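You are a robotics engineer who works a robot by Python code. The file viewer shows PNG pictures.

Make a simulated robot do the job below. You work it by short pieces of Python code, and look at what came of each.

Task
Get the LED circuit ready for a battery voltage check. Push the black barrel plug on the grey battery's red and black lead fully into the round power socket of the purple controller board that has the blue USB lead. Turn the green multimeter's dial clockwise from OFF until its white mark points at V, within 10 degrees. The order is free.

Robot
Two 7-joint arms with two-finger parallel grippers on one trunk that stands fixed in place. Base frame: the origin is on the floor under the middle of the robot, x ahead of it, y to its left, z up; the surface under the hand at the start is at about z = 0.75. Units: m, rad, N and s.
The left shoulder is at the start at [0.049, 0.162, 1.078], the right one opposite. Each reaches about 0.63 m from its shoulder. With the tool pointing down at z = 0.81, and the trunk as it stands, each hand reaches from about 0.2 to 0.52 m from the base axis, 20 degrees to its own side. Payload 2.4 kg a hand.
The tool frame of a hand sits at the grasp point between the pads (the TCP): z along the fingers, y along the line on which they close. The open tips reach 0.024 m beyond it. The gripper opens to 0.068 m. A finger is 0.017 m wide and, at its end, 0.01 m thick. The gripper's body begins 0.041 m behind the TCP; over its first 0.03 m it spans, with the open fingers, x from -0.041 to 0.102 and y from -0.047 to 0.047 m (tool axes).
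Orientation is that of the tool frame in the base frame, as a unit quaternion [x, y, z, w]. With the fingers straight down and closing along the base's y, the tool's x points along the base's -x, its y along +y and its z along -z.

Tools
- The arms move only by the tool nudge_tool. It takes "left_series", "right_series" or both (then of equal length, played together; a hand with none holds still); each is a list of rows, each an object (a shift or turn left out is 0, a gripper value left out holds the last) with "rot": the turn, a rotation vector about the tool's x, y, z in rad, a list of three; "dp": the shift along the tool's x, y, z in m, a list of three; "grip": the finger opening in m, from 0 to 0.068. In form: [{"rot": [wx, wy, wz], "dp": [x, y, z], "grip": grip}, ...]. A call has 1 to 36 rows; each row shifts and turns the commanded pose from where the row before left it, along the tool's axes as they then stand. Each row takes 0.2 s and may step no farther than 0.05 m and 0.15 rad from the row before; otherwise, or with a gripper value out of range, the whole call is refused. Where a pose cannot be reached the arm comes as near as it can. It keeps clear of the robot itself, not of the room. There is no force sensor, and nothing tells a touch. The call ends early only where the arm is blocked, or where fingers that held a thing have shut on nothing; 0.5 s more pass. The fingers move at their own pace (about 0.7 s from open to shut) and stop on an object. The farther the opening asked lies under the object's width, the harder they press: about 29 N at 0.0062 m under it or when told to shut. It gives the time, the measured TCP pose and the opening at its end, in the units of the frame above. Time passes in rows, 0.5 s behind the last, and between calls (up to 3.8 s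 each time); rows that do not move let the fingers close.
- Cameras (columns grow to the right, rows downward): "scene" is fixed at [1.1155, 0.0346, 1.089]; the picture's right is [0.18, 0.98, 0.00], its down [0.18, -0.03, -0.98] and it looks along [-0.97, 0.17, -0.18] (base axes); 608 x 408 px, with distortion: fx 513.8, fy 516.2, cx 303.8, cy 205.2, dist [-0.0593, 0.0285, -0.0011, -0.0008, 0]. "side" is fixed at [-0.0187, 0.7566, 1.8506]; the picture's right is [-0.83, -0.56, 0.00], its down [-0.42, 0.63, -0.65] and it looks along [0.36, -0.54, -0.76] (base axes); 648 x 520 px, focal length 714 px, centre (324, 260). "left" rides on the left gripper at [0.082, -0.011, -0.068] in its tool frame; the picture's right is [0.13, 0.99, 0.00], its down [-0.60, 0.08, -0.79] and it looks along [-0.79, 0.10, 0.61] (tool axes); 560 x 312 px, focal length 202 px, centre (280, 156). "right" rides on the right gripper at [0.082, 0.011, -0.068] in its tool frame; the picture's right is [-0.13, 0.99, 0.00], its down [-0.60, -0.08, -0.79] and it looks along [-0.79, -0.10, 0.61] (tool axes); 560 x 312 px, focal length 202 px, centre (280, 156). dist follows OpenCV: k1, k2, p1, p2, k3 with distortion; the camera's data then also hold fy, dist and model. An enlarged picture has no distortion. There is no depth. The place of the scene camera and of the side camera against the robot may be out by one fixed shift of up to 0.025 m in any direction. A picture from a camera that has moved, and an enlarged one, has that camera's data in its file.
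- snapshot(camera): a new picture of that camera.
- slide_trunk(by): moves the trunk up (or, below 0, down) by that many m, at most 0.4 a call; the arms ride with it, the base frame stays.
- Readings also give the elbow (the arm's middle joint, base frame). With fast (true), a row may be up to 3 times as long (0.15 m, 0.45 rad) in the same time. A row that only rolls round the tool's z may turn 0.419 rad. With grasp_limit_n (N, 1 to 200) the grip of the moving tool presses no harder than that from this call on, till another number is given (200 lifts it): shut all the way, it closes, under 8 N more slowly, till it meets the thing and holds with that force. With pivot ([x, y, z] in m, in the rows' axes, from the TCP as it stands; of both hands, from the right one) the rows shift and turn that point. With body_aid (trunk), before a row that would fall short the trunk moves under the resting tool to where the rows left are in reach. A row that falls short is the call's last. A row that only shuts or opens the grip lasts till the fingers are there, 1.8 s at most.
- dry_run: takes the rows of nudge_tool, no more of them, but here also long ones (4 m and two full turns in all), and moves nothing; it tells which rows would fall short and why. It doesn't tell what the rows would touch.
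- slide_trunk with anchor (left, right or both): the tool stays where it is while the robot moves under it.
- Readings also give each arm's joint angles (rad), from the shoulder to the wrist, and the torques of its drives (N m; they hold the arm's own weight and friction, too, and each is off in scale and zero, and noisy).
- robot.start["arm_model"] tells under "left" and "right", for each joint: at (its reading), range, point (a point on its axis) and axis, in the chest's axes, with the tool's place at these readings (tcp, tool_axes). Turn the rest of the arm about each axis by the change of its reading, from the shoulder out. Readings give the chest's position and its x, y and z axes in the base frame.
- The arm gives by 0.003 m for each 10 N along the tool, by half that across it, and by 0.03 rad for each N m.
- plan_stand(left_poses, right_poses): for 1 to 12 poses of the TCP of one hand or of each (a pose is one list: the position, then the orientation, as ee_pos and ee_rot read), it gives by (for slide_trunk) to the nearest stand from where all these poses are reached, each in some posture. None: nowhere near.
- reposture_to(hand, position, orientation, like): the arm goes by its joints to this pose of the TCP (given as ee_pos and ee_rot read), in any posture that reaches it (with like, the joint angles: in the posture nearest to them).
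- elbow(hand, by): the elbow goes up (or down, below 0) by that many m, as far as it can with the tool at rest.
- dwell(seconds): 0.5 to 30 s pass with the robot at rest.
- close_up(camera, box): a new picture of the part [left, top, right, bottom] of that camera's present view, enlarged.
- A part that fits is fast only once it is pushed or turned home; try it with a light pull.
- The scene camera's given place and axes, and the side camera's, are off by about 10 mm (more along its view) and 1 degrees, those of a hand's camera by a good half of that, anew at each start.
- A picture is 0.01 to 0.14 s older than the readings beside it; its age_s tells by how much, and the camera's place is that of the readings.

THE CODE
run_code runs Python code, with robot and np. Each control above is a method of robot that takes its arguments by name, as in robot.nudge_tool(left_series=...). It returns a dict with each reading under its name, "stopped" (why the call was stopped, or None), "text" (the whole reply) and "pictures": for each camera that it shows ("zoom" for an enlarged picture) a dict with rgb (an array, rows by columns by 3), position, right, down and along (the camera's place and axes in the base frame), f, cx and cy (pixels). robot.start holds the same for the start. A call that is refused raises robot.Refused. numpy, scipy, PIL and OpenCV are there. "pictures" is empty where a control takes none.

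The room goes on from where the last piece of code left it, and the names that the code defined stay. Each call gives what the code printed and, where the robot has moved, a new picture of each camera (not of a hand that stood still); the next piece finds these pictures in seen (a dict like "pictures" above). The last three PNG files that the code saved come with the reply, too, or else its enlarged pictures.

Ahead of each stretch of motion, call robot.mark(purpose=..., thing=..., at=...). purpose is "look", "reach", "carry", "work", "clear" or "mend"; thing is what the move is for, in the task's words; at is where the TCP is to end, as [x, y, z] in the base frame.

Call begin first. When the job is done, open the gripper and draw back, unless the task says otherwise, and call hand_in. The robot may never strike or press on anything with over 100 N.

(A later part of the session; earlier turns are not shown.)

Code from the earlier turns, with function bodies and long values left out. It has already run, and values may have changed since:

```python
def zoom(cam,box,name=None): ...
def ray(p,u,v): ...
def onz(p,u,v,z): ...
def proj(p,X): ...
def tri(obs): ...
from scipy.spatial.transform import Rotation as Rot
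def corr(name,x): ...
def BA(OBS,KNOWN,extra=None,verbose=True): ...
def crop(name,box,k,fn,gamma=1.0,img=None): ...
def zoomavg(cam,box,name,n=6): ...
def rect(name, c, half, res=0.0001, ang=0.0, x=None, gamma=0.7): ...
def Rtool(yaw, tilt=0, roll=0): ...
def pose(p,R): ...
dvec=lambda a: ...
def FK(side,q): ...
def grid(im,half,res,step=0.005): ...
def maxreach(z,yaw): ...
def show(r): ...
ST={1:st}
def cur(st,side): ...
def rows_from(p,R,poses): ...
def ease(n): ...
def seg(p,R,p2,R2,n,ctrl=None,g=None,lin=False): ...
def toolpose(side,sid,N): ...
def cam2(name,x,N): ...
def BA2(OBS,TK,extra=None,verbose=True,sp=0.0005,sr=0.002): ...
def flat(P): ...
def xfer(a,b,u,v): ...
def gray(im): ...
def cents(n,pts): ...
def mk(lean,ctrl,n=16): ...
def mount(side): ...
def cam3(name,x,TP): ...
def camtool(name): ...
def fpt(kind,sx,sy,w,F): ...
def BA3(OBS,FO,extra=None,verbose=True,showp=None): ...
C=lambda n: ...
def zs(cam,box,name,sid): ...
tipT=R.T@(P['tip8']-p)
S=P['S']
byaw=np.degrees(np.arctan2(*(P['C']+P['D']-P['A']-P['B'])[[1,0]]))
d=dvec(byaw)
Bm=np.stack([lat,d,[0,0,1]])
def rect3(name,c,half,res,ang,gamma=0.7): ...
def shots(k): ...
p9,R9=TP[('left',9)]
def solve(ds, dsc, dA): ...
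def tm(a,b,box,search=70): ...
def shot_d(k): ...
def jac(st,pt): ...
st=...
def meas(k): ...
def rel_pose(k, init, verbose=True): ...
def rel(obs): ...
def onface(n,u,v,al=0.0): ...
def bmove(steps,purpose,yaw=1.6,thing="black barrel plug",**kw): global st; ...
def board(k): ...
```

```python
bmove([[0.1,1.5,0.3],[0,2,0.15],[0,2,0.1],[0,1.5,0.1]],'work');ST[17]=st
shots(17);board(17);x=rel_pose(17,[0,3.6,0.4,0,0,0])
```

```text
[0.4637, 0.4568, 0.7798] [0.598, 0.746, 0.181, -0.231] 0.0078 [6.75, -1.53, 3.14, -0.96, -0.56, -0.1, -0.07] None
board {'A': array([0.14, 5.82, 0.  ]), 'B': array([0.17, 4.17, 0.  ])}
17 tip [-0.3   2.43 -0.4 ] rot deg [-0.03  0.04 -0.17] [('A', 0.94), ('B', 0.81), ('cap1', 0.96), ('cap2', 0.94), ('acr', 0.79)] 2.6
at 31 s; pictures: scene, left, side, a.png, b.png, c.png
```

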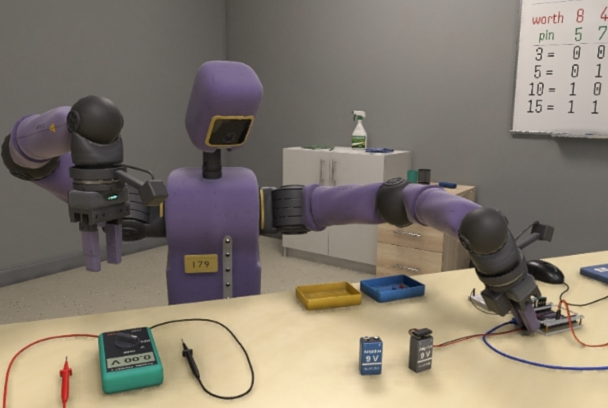

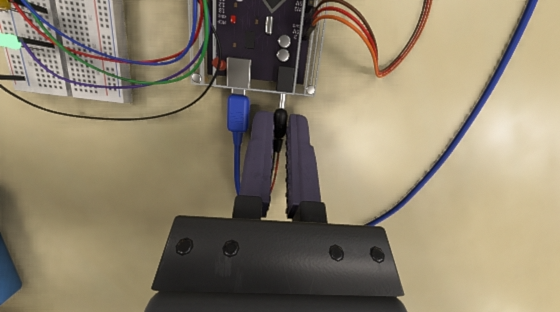

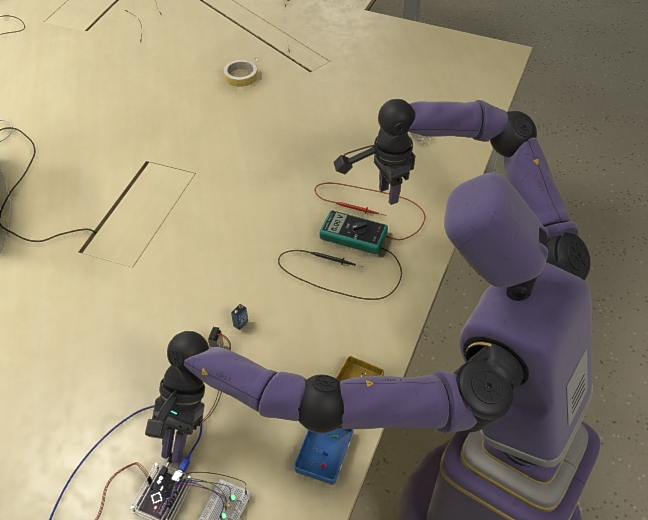

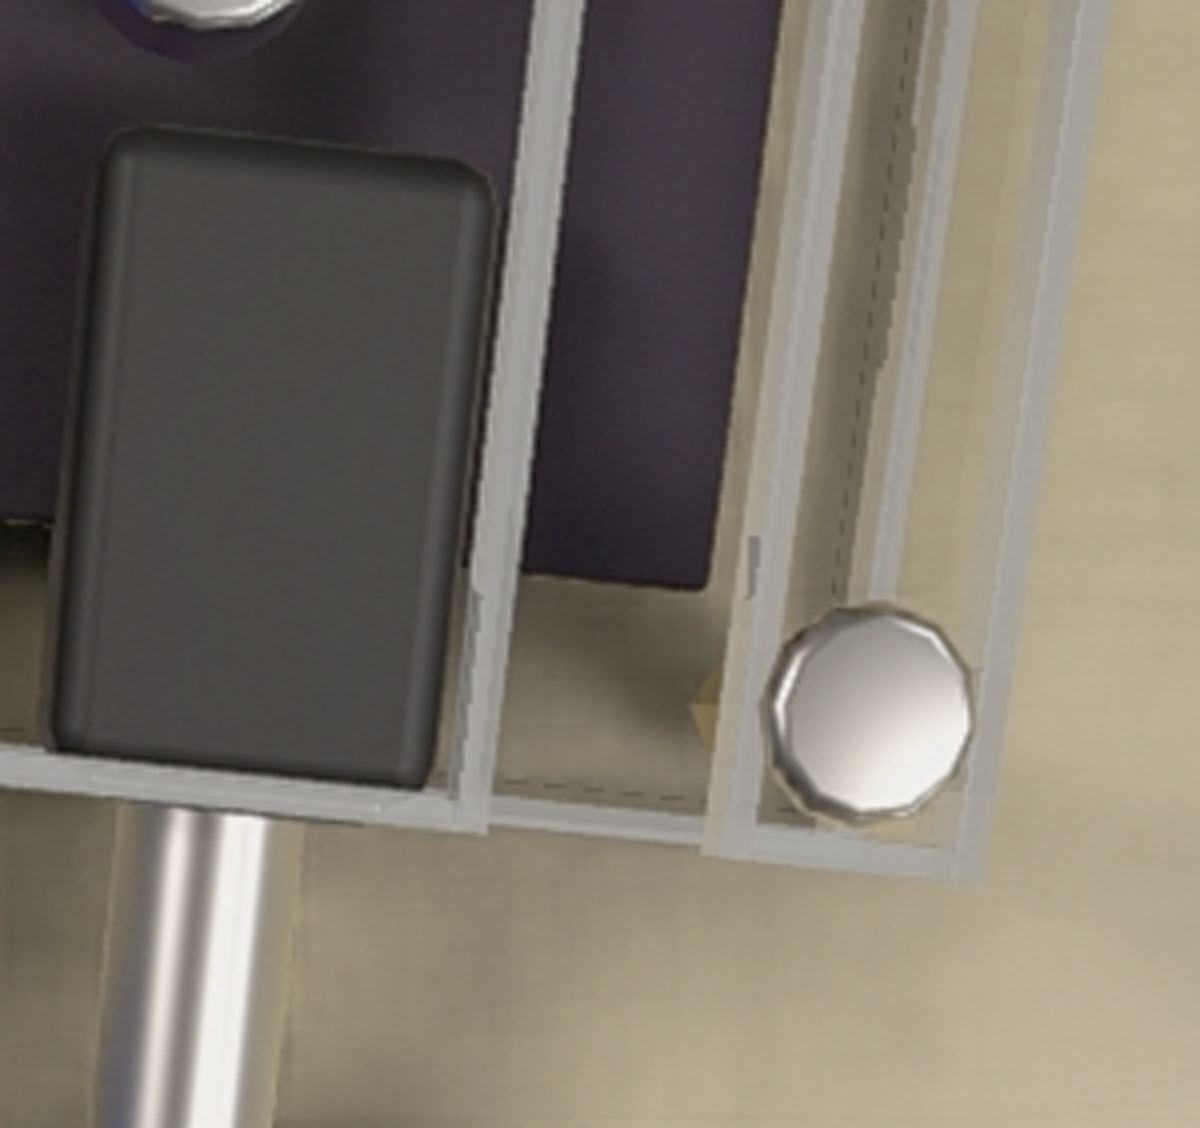

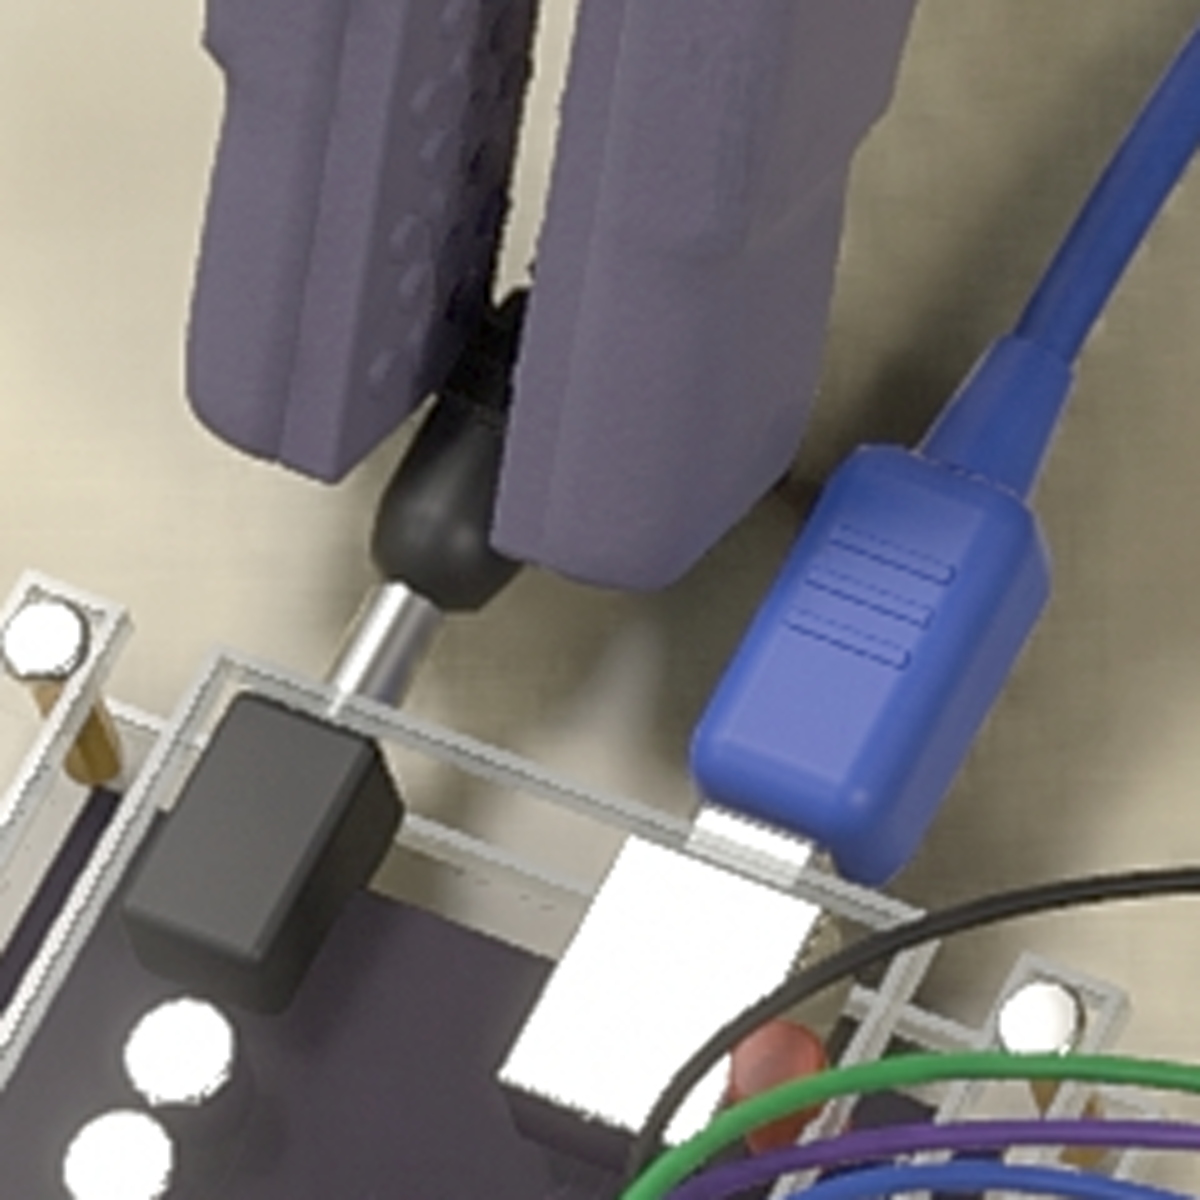

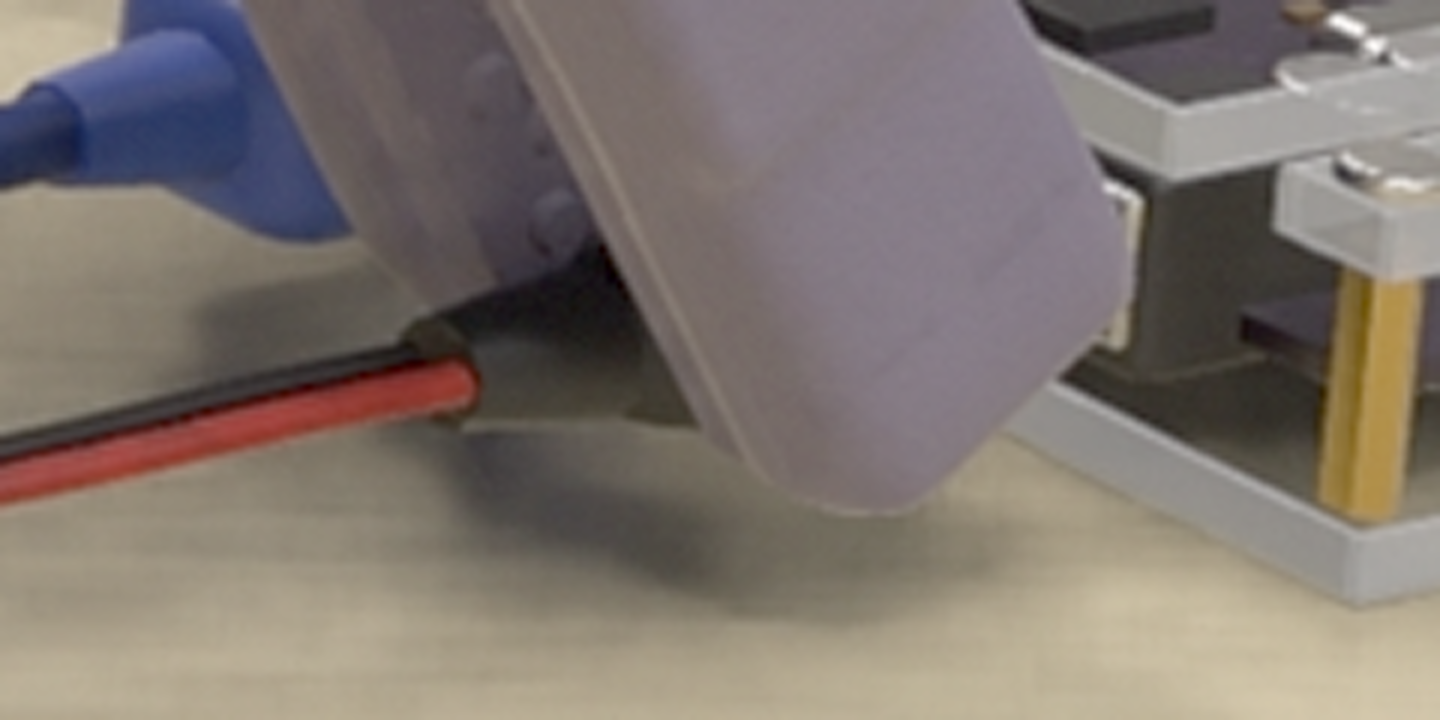

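```python
bmove([[0,0.8,0.5],[0,0.9,0.4]],'work');ST[18]=st
shots(18);board(18);x=rel_pose(18,[0,4.2,0.4,0,0,0])
import os
for f_ in ('a.png','b.png','c.png'): os.remove(f_)
crop('sc_18',(200,200,440,320),4,'c.png',0.6)
```

```text
[0.4645, 0.4601, 0.7821] [0.598, 0.746, 0.181, -0.231] 0.0078 [6.23, -2.5, 3.37, -1.26, -0.57, -0.07, -0.07] None
board {'A': array([0.38, 5.9 , 0.  ]), 'B': array([0.39, 4.15, 0.  ])}
18 tip [0.04 4.58 0.84] rot deg [ 0.05 -0.01 -0.29] [('A', 0.92), ('B', 0.83), ('cap1', 0.69), ('cap2', 0.94), ('acr', 0.76)] 6.3
at 32 s; pictures: scene, side, c.png
```

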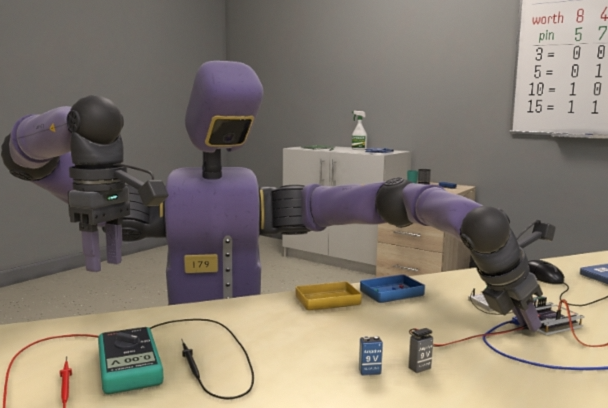

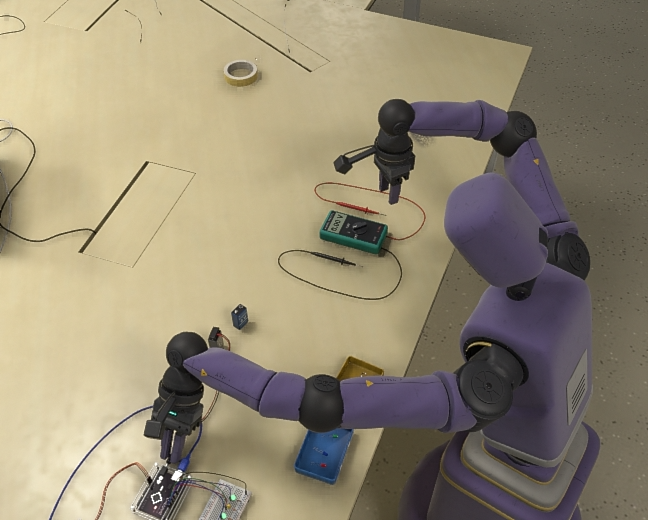

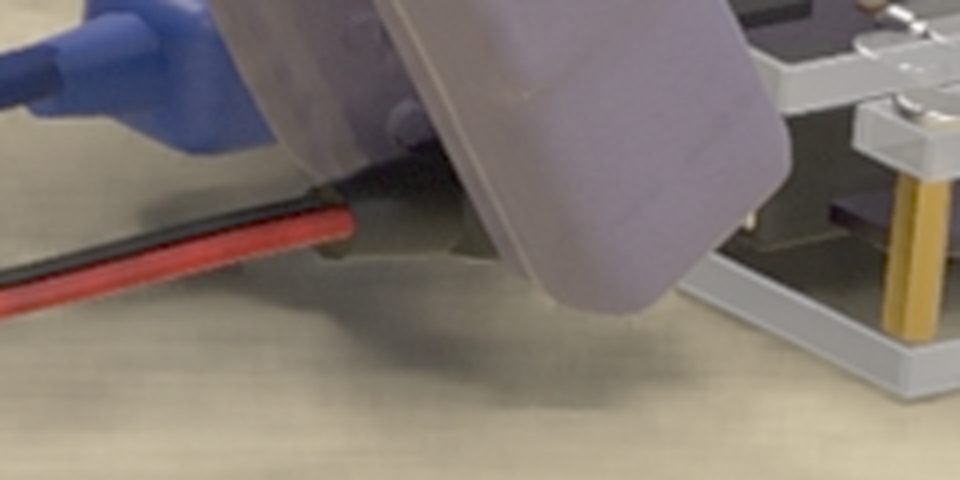

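```python
def look(k,init,prev=None):
    shots(k);shot_d(k)
    for f_ in ('a.png','b.png','c.png'): os.remove(f_)
    crop('sc_%d'%k,(220,170,520,320),4,'c.png',0.6);crop('l_d%d'%k,(0,0,560,312),2,'a.png',0.7)
    board(k);return rel_pose(k,init)
bmove([[0,1.1,-0.15],[0,1.1,-0.1],[0,1.1,0],[0,1.0,0]],'work');ST[19]=st
x=look(19,[0,7.5,0.5,0,0,0])
```

```text
[0.4638, 0.4646, 0.7827] [0.598, 0.746, 0.181, -0.231] 0.0078 [6.79, -1.5, 3.1, -1.17, -0.67, -0.08, -0.05] None
board {'A': array([0.28, 9.78, 0.  ]), 'B': array([0.27, 7.46, 0.  ])}
19 tip [0.22 5.83 1.14] rot deg [ 0.13 -0.04 -0.74] [('A', 0.94), ('B', 0.79), ('cap2', 0.94), ('acr', 0.76)] 8.4
at 33 s; pictures: scene, left, side, c.png, a.png
```

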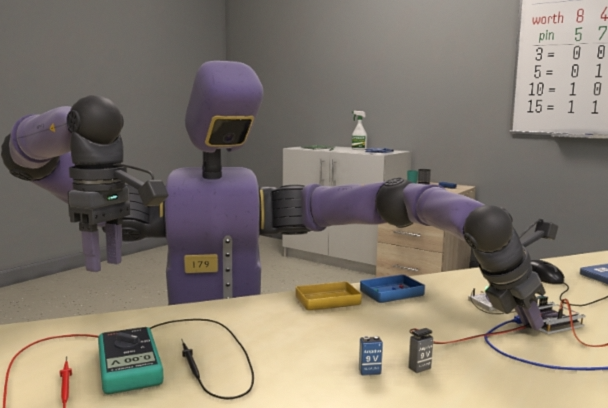

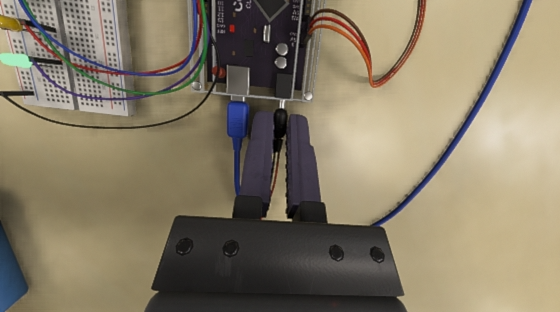

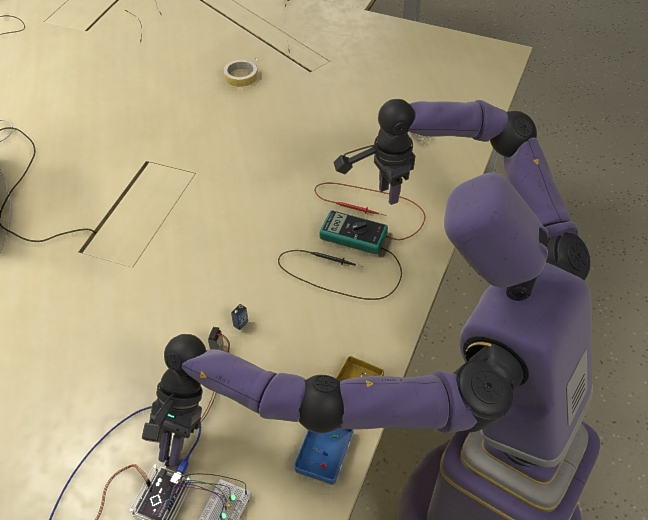

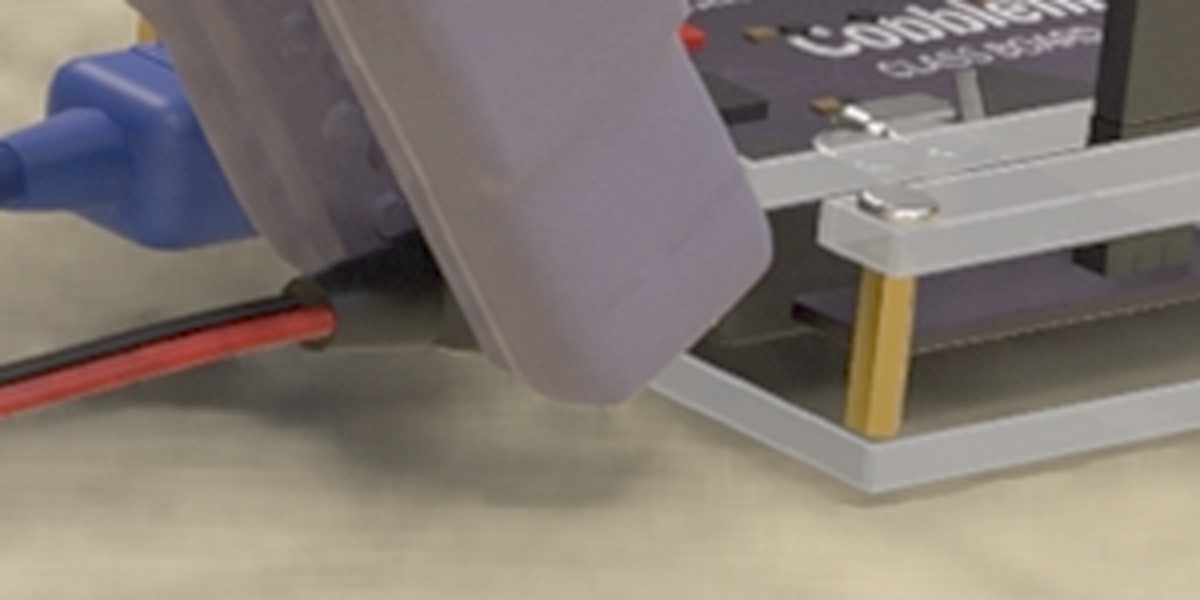

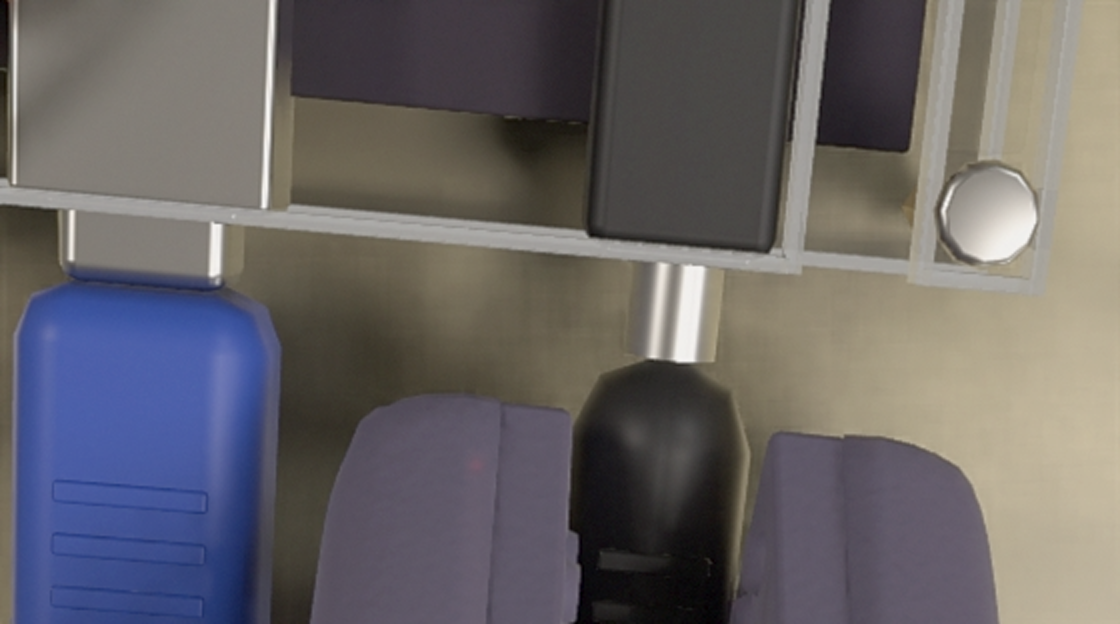

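```python
def board3(k):
    s_,q=tm('s_9','s_%d'%k,(217,205,243,231),75);s2,q2=tm('sc_9','sc_%d'%k,(398,222,440,300),75)
    Xa,e=tri([(C('s_9'),230+s_[0],218.2+s_[1]),(C('sc_9'),414.3+s2[0],229.6+s2[1])]);X0,_=tri([(C('s_9'),230,218.2),(C('sc_9'),414.3,229.6)])
    print(k,'screw A moved',(Bm@(Xa-X0)*1000).round(2),q,q2,e)
for k in (11,12,13,15,17,18,19): board3(k)
bmove([[0,0.1,-0.9],[0,0.1,-0.9],[0,0.1,-0.9],[0,0.1,-0.8]],'work',yaw=2.2);ST[20]=st
x=look(20,[0.2,5.9,-1.5,0,0,-0.01]);board3(20)
```

```text
11 screw A moved [1.   0.41 0.  ] 0.984 0.976 [0.0, 0.0]
12 screw A moved [0.24 5.67 0.1 ] 0.963 0.979 [0.0, 0.0]
13 screw A moved [0.17 5.78 0.1 ] 0.984 0.984 [0.0, 0.0]
15 screw A moved [0.19 5.88 0.1 ] 0.983 0.97 [0.0, 0.0]
17 screw A moved [0.17 5.78 0.1 ] 0.983 0.987 [0.0, 0.0]
18 screw A moved [0.3  5.96 0.4 ] 0.966 0.985 [0.0, 0.0]
19 screw A moved [-0.17 10.14  1.3 ] 0.946 0.983 [0.0001, 0.0001]
[0.4631, 0.4641, 0.7787] [0.597, 0.746, 0.181, -0.232] 0.0078 [5.66, -2.36, 3.02, -1.14, -0.37, -0.04, -0.04] None
board {'A': array([-0.29, 10.66,  0.  ]), 'B': array([-0.02,  7.97,  0.  ])}
20 tip [ 0.23  5.85 -0.73] rot deg [ 0.03  0.09 -0.89] [('A', 0.91), ('B', 0.57), ('cap2', 0.96), ('acr', 0.78)] 6.7
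20 screw A moved [-0.26 10.67  0.1 ] 0.971 0.977 [0.0, 0.0]
at 34 s; pictures: scene, left, side, c.png, a.png
```

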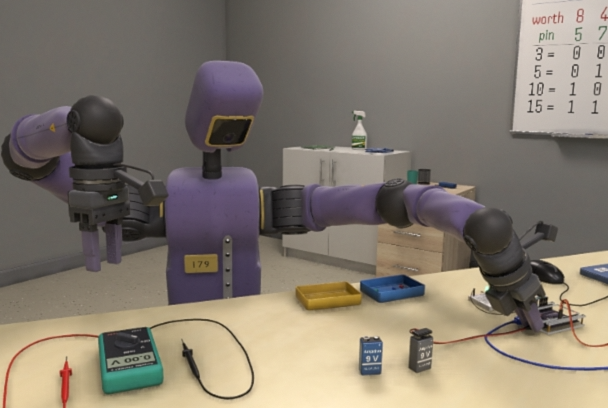

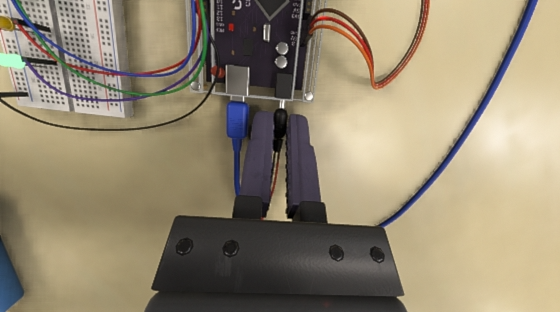

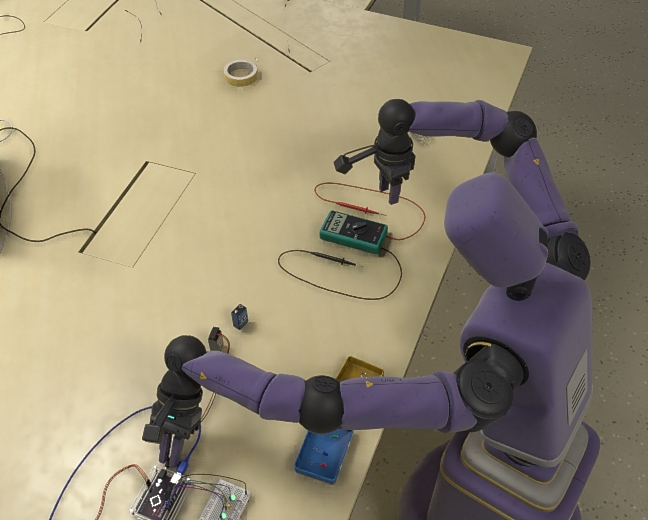

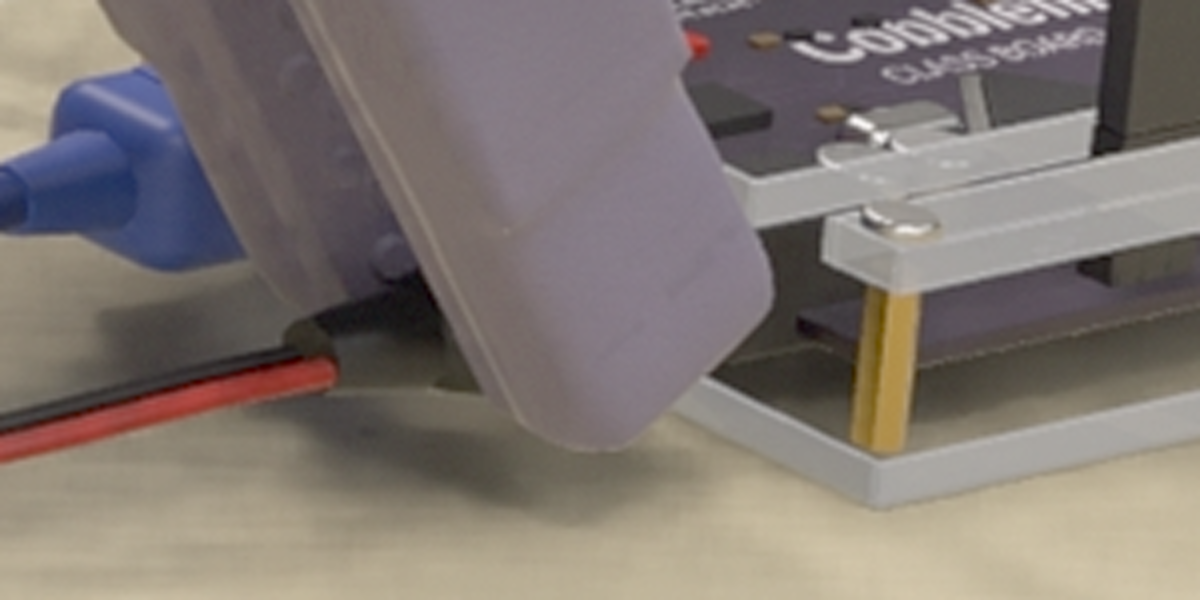

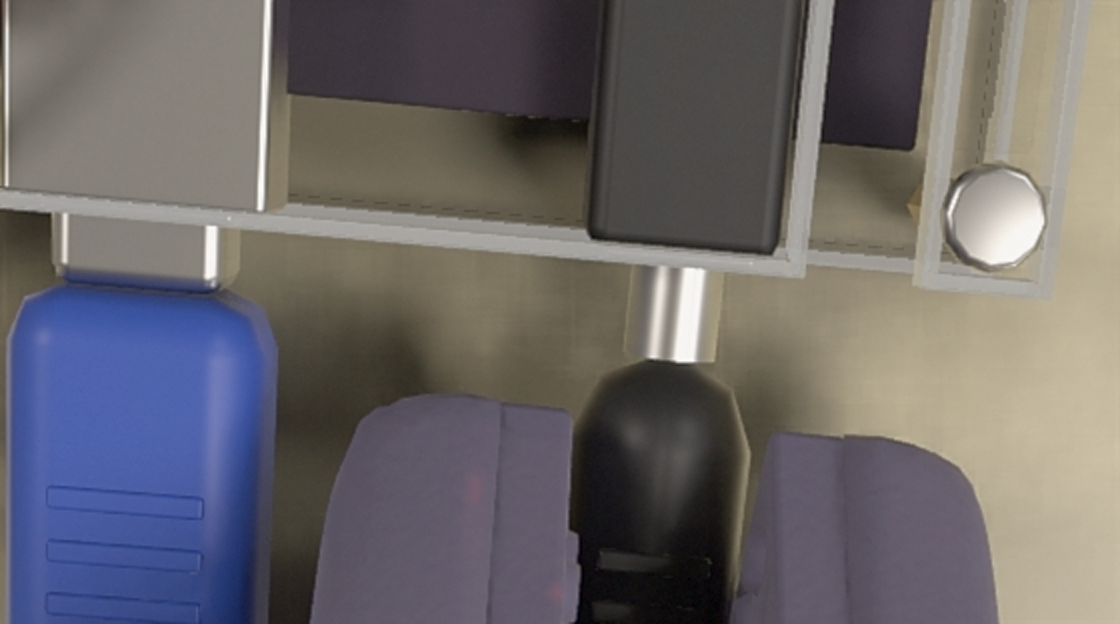

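```python
bmove([[0,0,-0.7],[0,0,-0.7],[0,0.7,-0.1],[0,0.9,-0.1],[0,0.9,-0.1],[0,0.7,0]],'work',yaw=2.3);ST[21]=st
x=look(21,[0.2,7,-1.0,0,0,-0.015]);board3(21)
```

```text
[0.4634, 0.4677, 0.7763] [0.598, 0.746, 0.181, -0.231] 0.0078 [6.26, -1.36, 2.99, -1.07, -0.62, -0.1, -0.04] None
board {'A': array([-0.29, 11.12,  0.  ]), 'B': array([-0.03,  8.27,  0.  ])}
21 tip [ 0.35  7.5  -3.32] rot deg [-0.09  0.03 -1.25] [('A', 0.89), ('B', 0.53), ('cap2', 0.96), ('acr', 0.69)] 12.4
21 screw A moved [-0.26 11.18  0.1 ] 0.962 0.963 [0.0, 0.0]
at 35 s; pictures: scene, side, c.png, a.png
```

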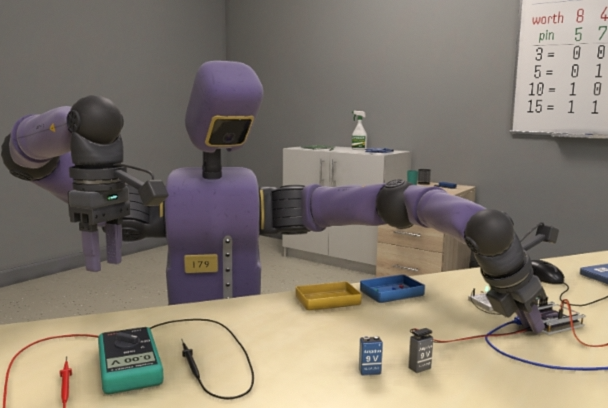

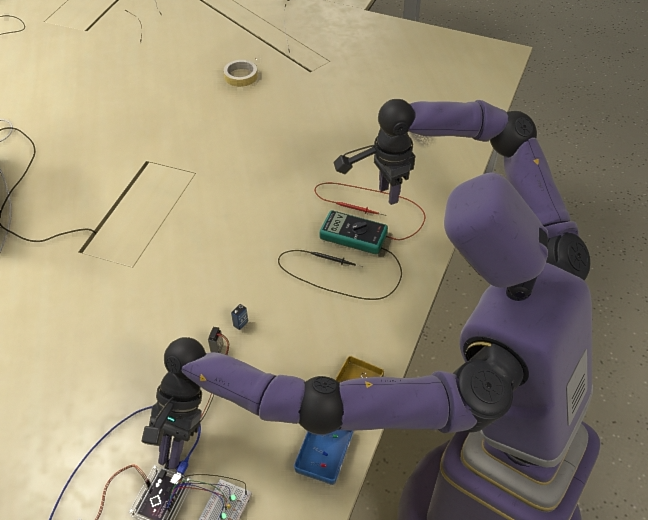

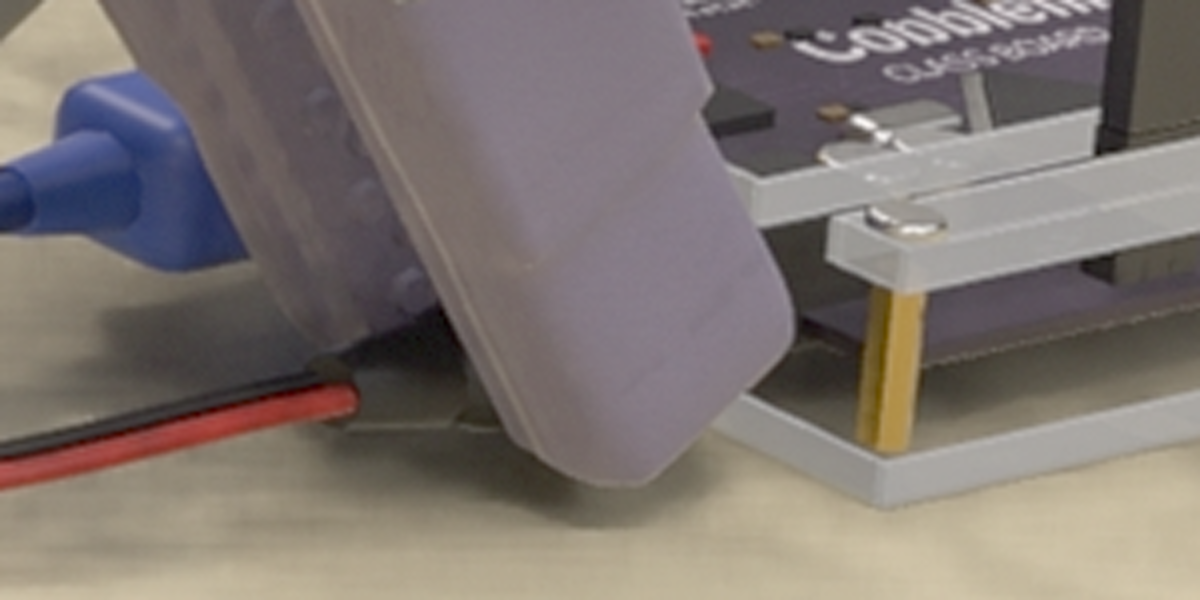

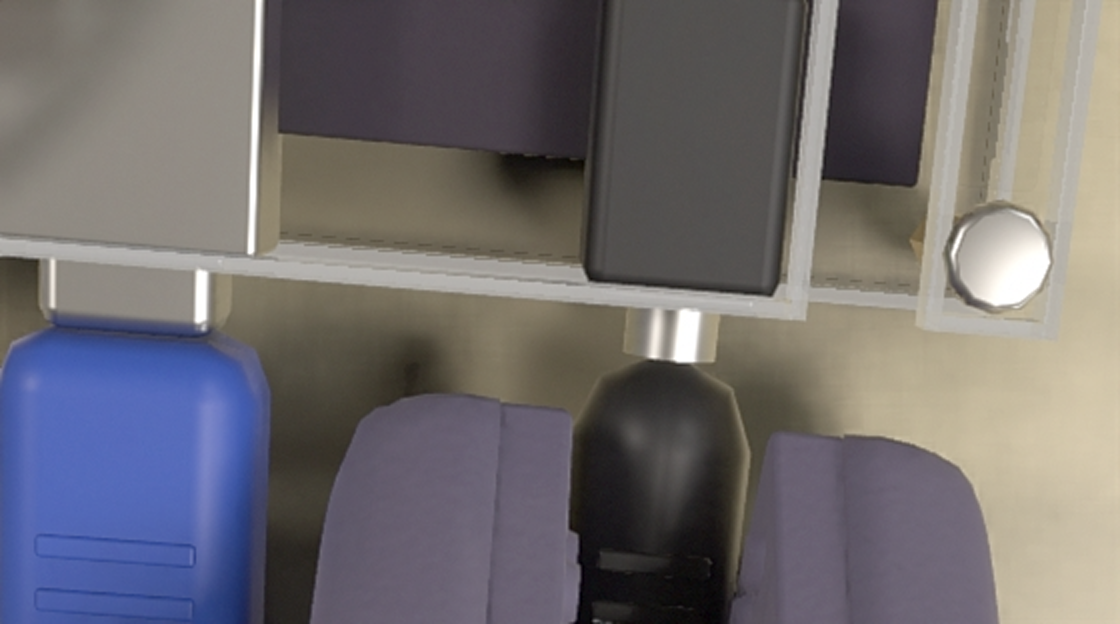

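```python
HY=1.4
def bmove(steps,purpose,yaw,yw=None,thing="black barrel plug",**kw):
    global st,HY
    B2=np.stack([dvec(byaw+yaw-90),dvec(byaw+yaw),[0,0,1]]);rows=[]
    for s,y in zip(steps,yw or [0]*len(steps)):
        Rh=Rot.from_rotvec([0,0,np.radians(HY)]).as_matrix()@R9
        rows.append({'dp':(Rh.T@B2.T@np.array(s)/1000).tolist(),'rot':(Rh.T@[0,0,np.radians(y)]).tolist()});HY+=y
    p,_=cur(st,'left');robot.mark(purpose=purpose,thing=thing,at=(p+B2.T@np.sum(steps,0)/1000).tolist())
    if yw: kw['pivot']=tipT.tolist()
    st=robot.nudge_tool(left_series=rows,**kw)
    print(st['left_ee_pos'],st['left_ee_rot'],st['left_grip_width'],st['left_joint torques'],st['stopped'])
# first see (no motion) that the pinch pose can be reached
def Rpinch(yaw,pitch,lean):
    return Rot.from_rotvec(dvec(yaw-90)*np.radians(pitch)).as_matrix()@Rtool(yaw-90,lean)
by2=byaw+2.7;S2=S+d*0.0105;p,R=cur(st,'left');ok=False
for lean in (8,12,16,20):
    Rp=Rpinch(by2,13,lean);mid=S2-dvec(by2)*0.0125+dvec(by2-90)*0.004+[0,0,0.005];tg=mid-Rp[:,2]*0.024
    path=[(p+[0,0,0.025],R)]+seg(p+[0,0,0.025],R,tg+[0,0,0.025],Rp,14)+[(tg,Rp),(tg+dvec(by2)*0.008-[0,0,0.004],Rp)]
    t=robot.dry_run(left_series=rows_from(p,R,path))['text'];print(lean,Rp[:,2],Rp[:,1],t);ok|='every row' in t
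if ok:
    bmove([[0,-3,0],[0,-3.5,0.1],[0,-2.5,0.9],[-0.1,-1.0,1.7],[-0.1,0,1.6]],'mend',2.7,yw=[0,0.3,0.3,0.3,0.3]);ST[22]=st
    x=look(22,[0,-2.5,0.3,0,0,0]);board3(22)
```

```text
8 [ 0.0799  0.2502 -0.9649] [ 0.2405 -0.9442 -0.225 ] left hand would fall short: row 14, 15 (row 14: joint 7 at its end (1 is at the shoulder); short by 0.002 m and 0.07 rad; another posture of the arm reaches the last pose; with body_aid the robot looks for a place from which the rows are in reach)
12 [ 0.1472  0.2645 -0.9531] [ 0.2405 -0.9442 -0.225 ] left hand would fall short: row 15 (row 15: joint 7 at its end (1 is at the shoulder); short by 0.001 m and 0.052 rad; another posture of the arm reaches the last pose; with body_aid the robot looks for a place from which the rows are in reach)
16 [ 0.2137  0.2776 -0.9366] [ 0.2405 -0.9442 -0.225 ] left hand would fall short: row 15 (row 15: joint 7 at its end (1 is at the shoulder); short by 0.002 m and 0.07 rad; another posture of the arm reaches the last pose; with body_aid the robot looks for a place from which the rows are in reach)
20 [ 0.2793  0.2893 -0.9156] [ 0.2405 -0.9442 -0.225 ] every row is in reach
[0.4655, 0.4577, 0.7804] [0.59, 0.751, 0.184, -0.232] 0.0078 [6.1, -2.21, 3.23, -1.27, -0.47, -0.12, -0.08] None
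board {'A': array([-0.28, 11.79,  0.  ]), 'B': array([0.15, 8.48, 0.  ])}
22 tip [ 0.45 -2.58 -0.58] rot deg [ 0.28 -0.43 -0.3 ] [('A', 0.97), ('B', 0.52), ('cap1', 0.97), ('cap2', 0.97), ('acr', 0.82)] 7.2
22 screw A moved [-0.24 11.79  0.1 ] 0.946 0.989 [0.0, 0.0]
at 37 s; pictures: scene, left, side, c.png, a.png
```

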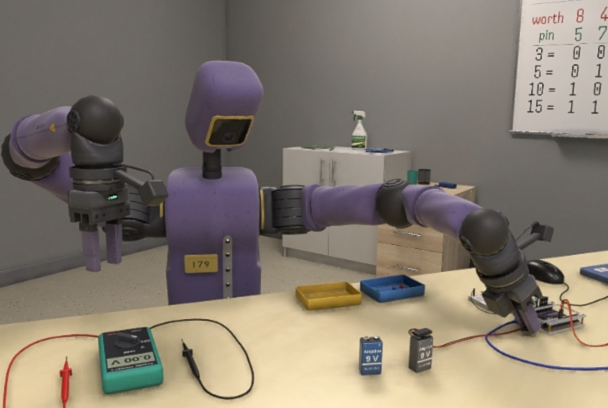

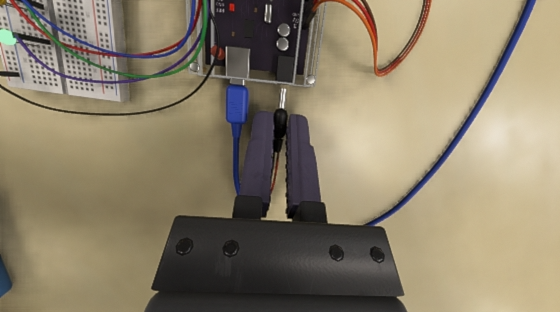

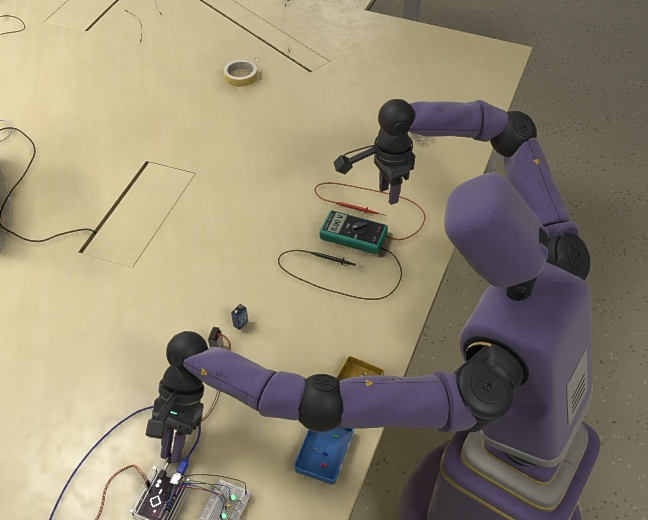

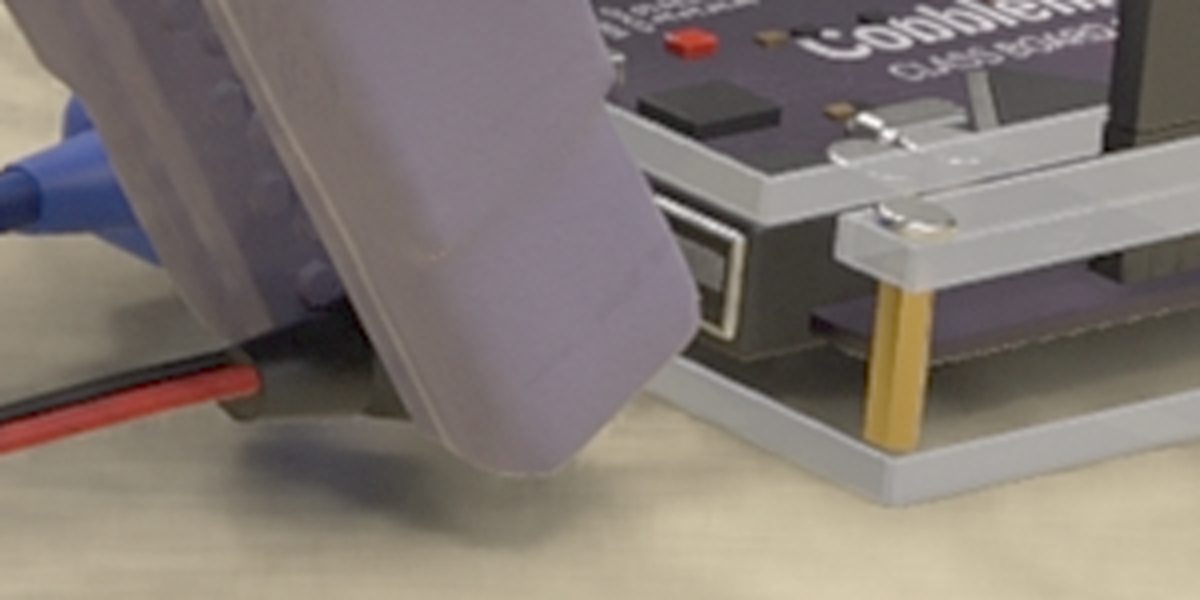

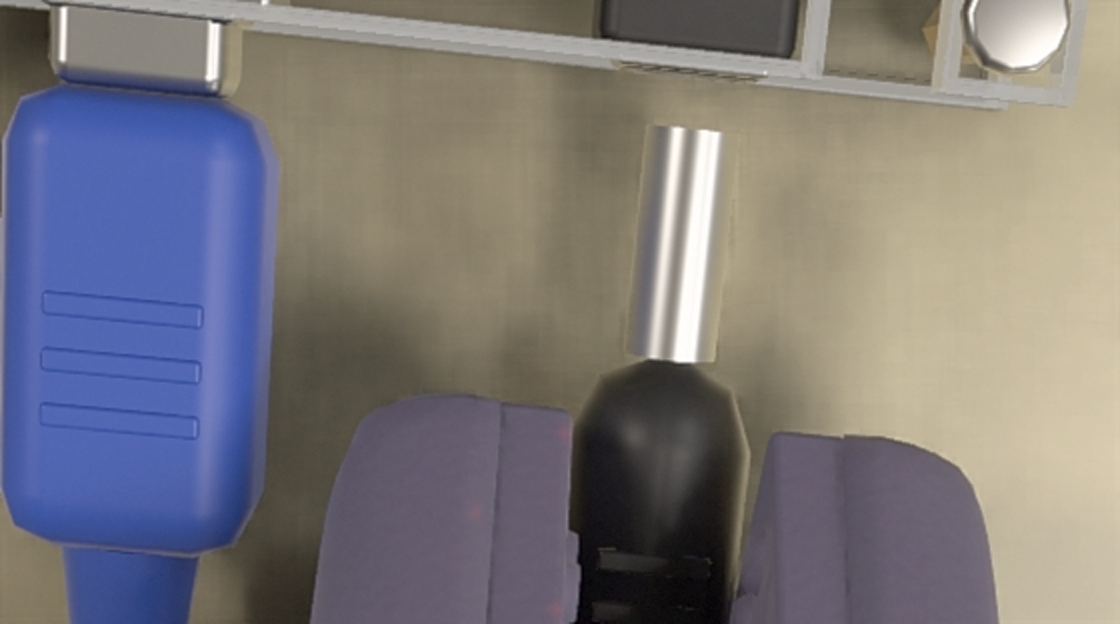

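```python
bmove([[-0.25,1.7,-0.1],[-0.2,2,-0.1],[0,2,-0.1],[0,1.8,-0.1]],'work',3.2);ST[23]=st
x=look(23,[0,4.3,0,0,0,0]);board3(23)
```

```text
[0.4636, 0.4632, 0.7827] [0.59, 0.751, 0.184, -0.232] 0.0078 [6.58, -1.6, 3.08, -1.05, -0.59, -0.08, -0.04] None
board {'A': array([-0.28, 11.79,  0.  ]), 'B': array([0.15, 8.47, 0.  ])}
23 tip [-0.4   3.38  1.14] rot deg [ 0.24 -0.41 -0.2 ] [('A', 0.94), ('B', 0.46), ('cap1', 0.86), ('cap2', 0.95), ('acr', 0.81)] 2.5
23 screw A moved [-0.24 11.79  0.1 ] 0.946 0.985 [0.0, 0.0]
at 38 s; pictures: scene, left, side, c.png, a.png
```

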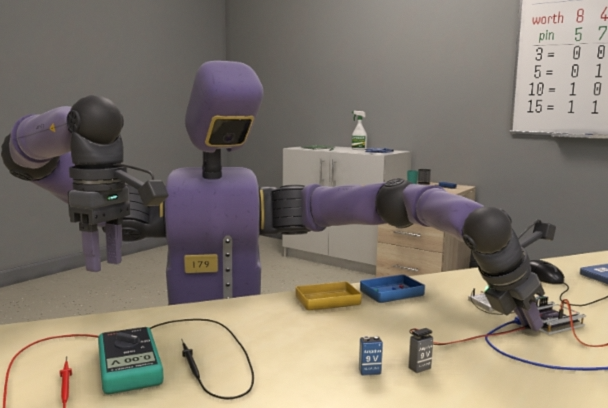

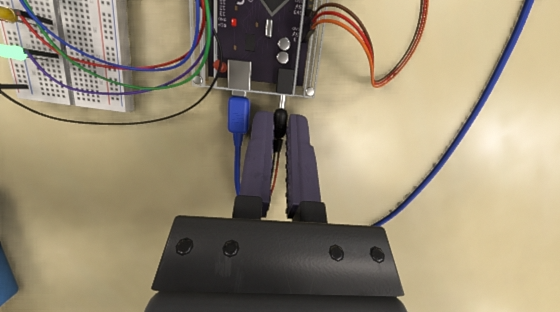

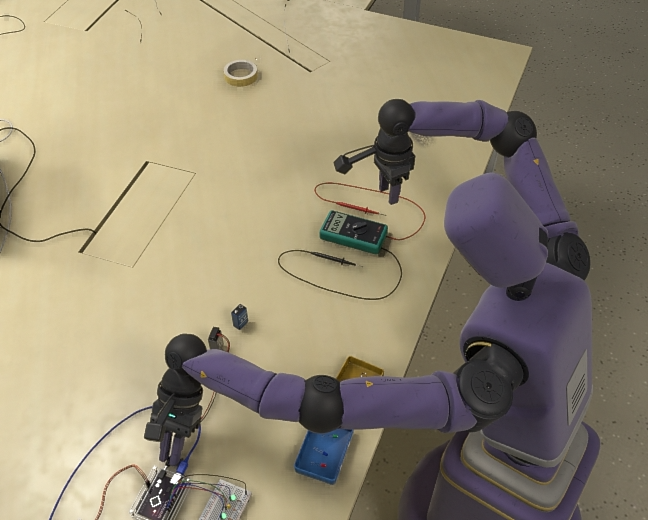

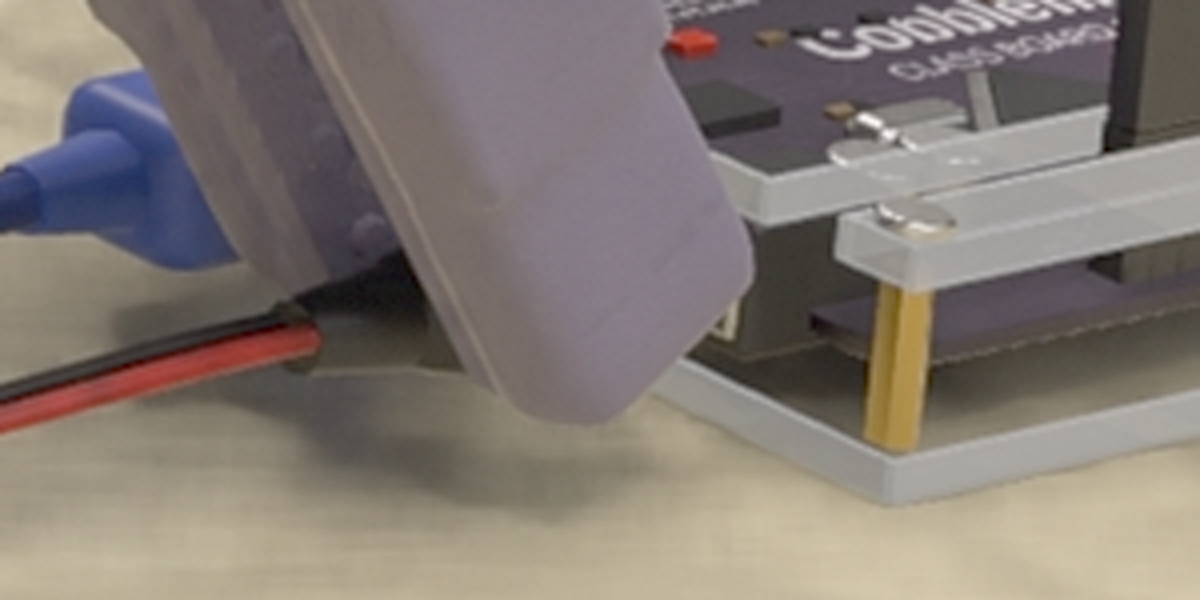

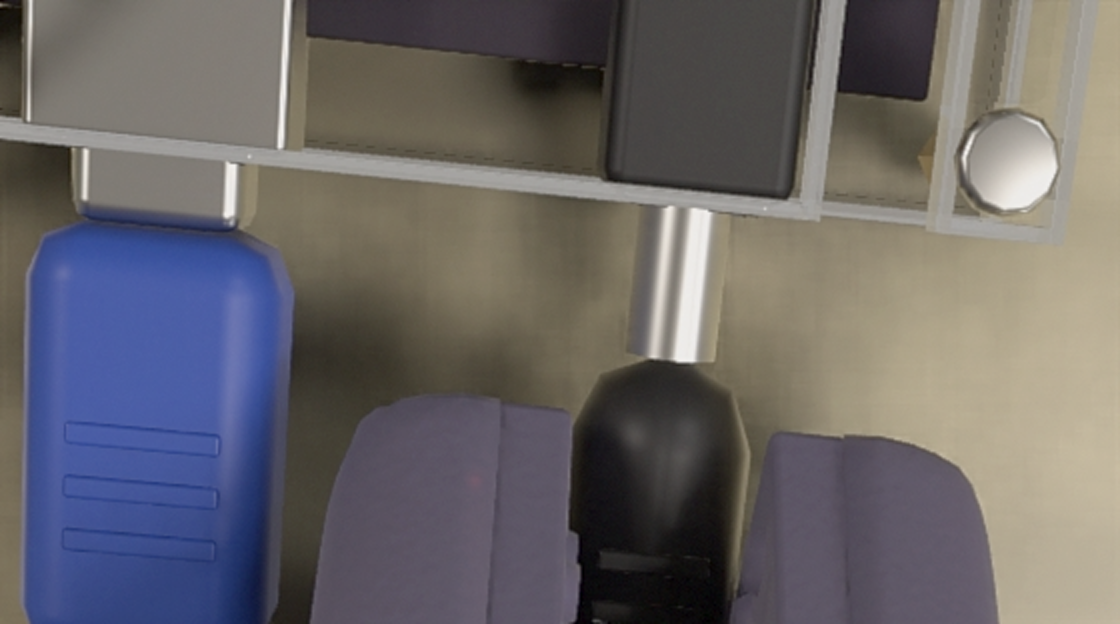

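```python
bmove([[0.1,0.3,-0.6],[0.1,0.7,-0.3],[0,0.8,0],[0,0.7,0]],'work',3.2);ST[24]=st
x=look(24,[0,5.8,0.2,0,0,0]);board3(24)
```

```text
[0.4618, 0.4663, 0.7798] [0.59, 0.751, 0.184, -0.232] 0.0078 [6.53, -1.24, 3.03, -1.15, -0.52, -0.16, -0.06] None
board {'A': array([-0.58, 12.29,  0.  ]), 'B': array([-0.07,  8.88,  0.  ])}
24 tip [-0.24  5.95 -0.38] rot deg [ 0.26 -0.44 -0.19] [('A', 0.91), ('B', 0.37), ('cap2', 0.96), ('acr', 0.78)] 5.3
24 screw A moved [-0.55 12.26  0.1 ] 0.952 0.977 [0.0, 0.0]
at 39 s; pictures: scene, side, c.png, a.png
```

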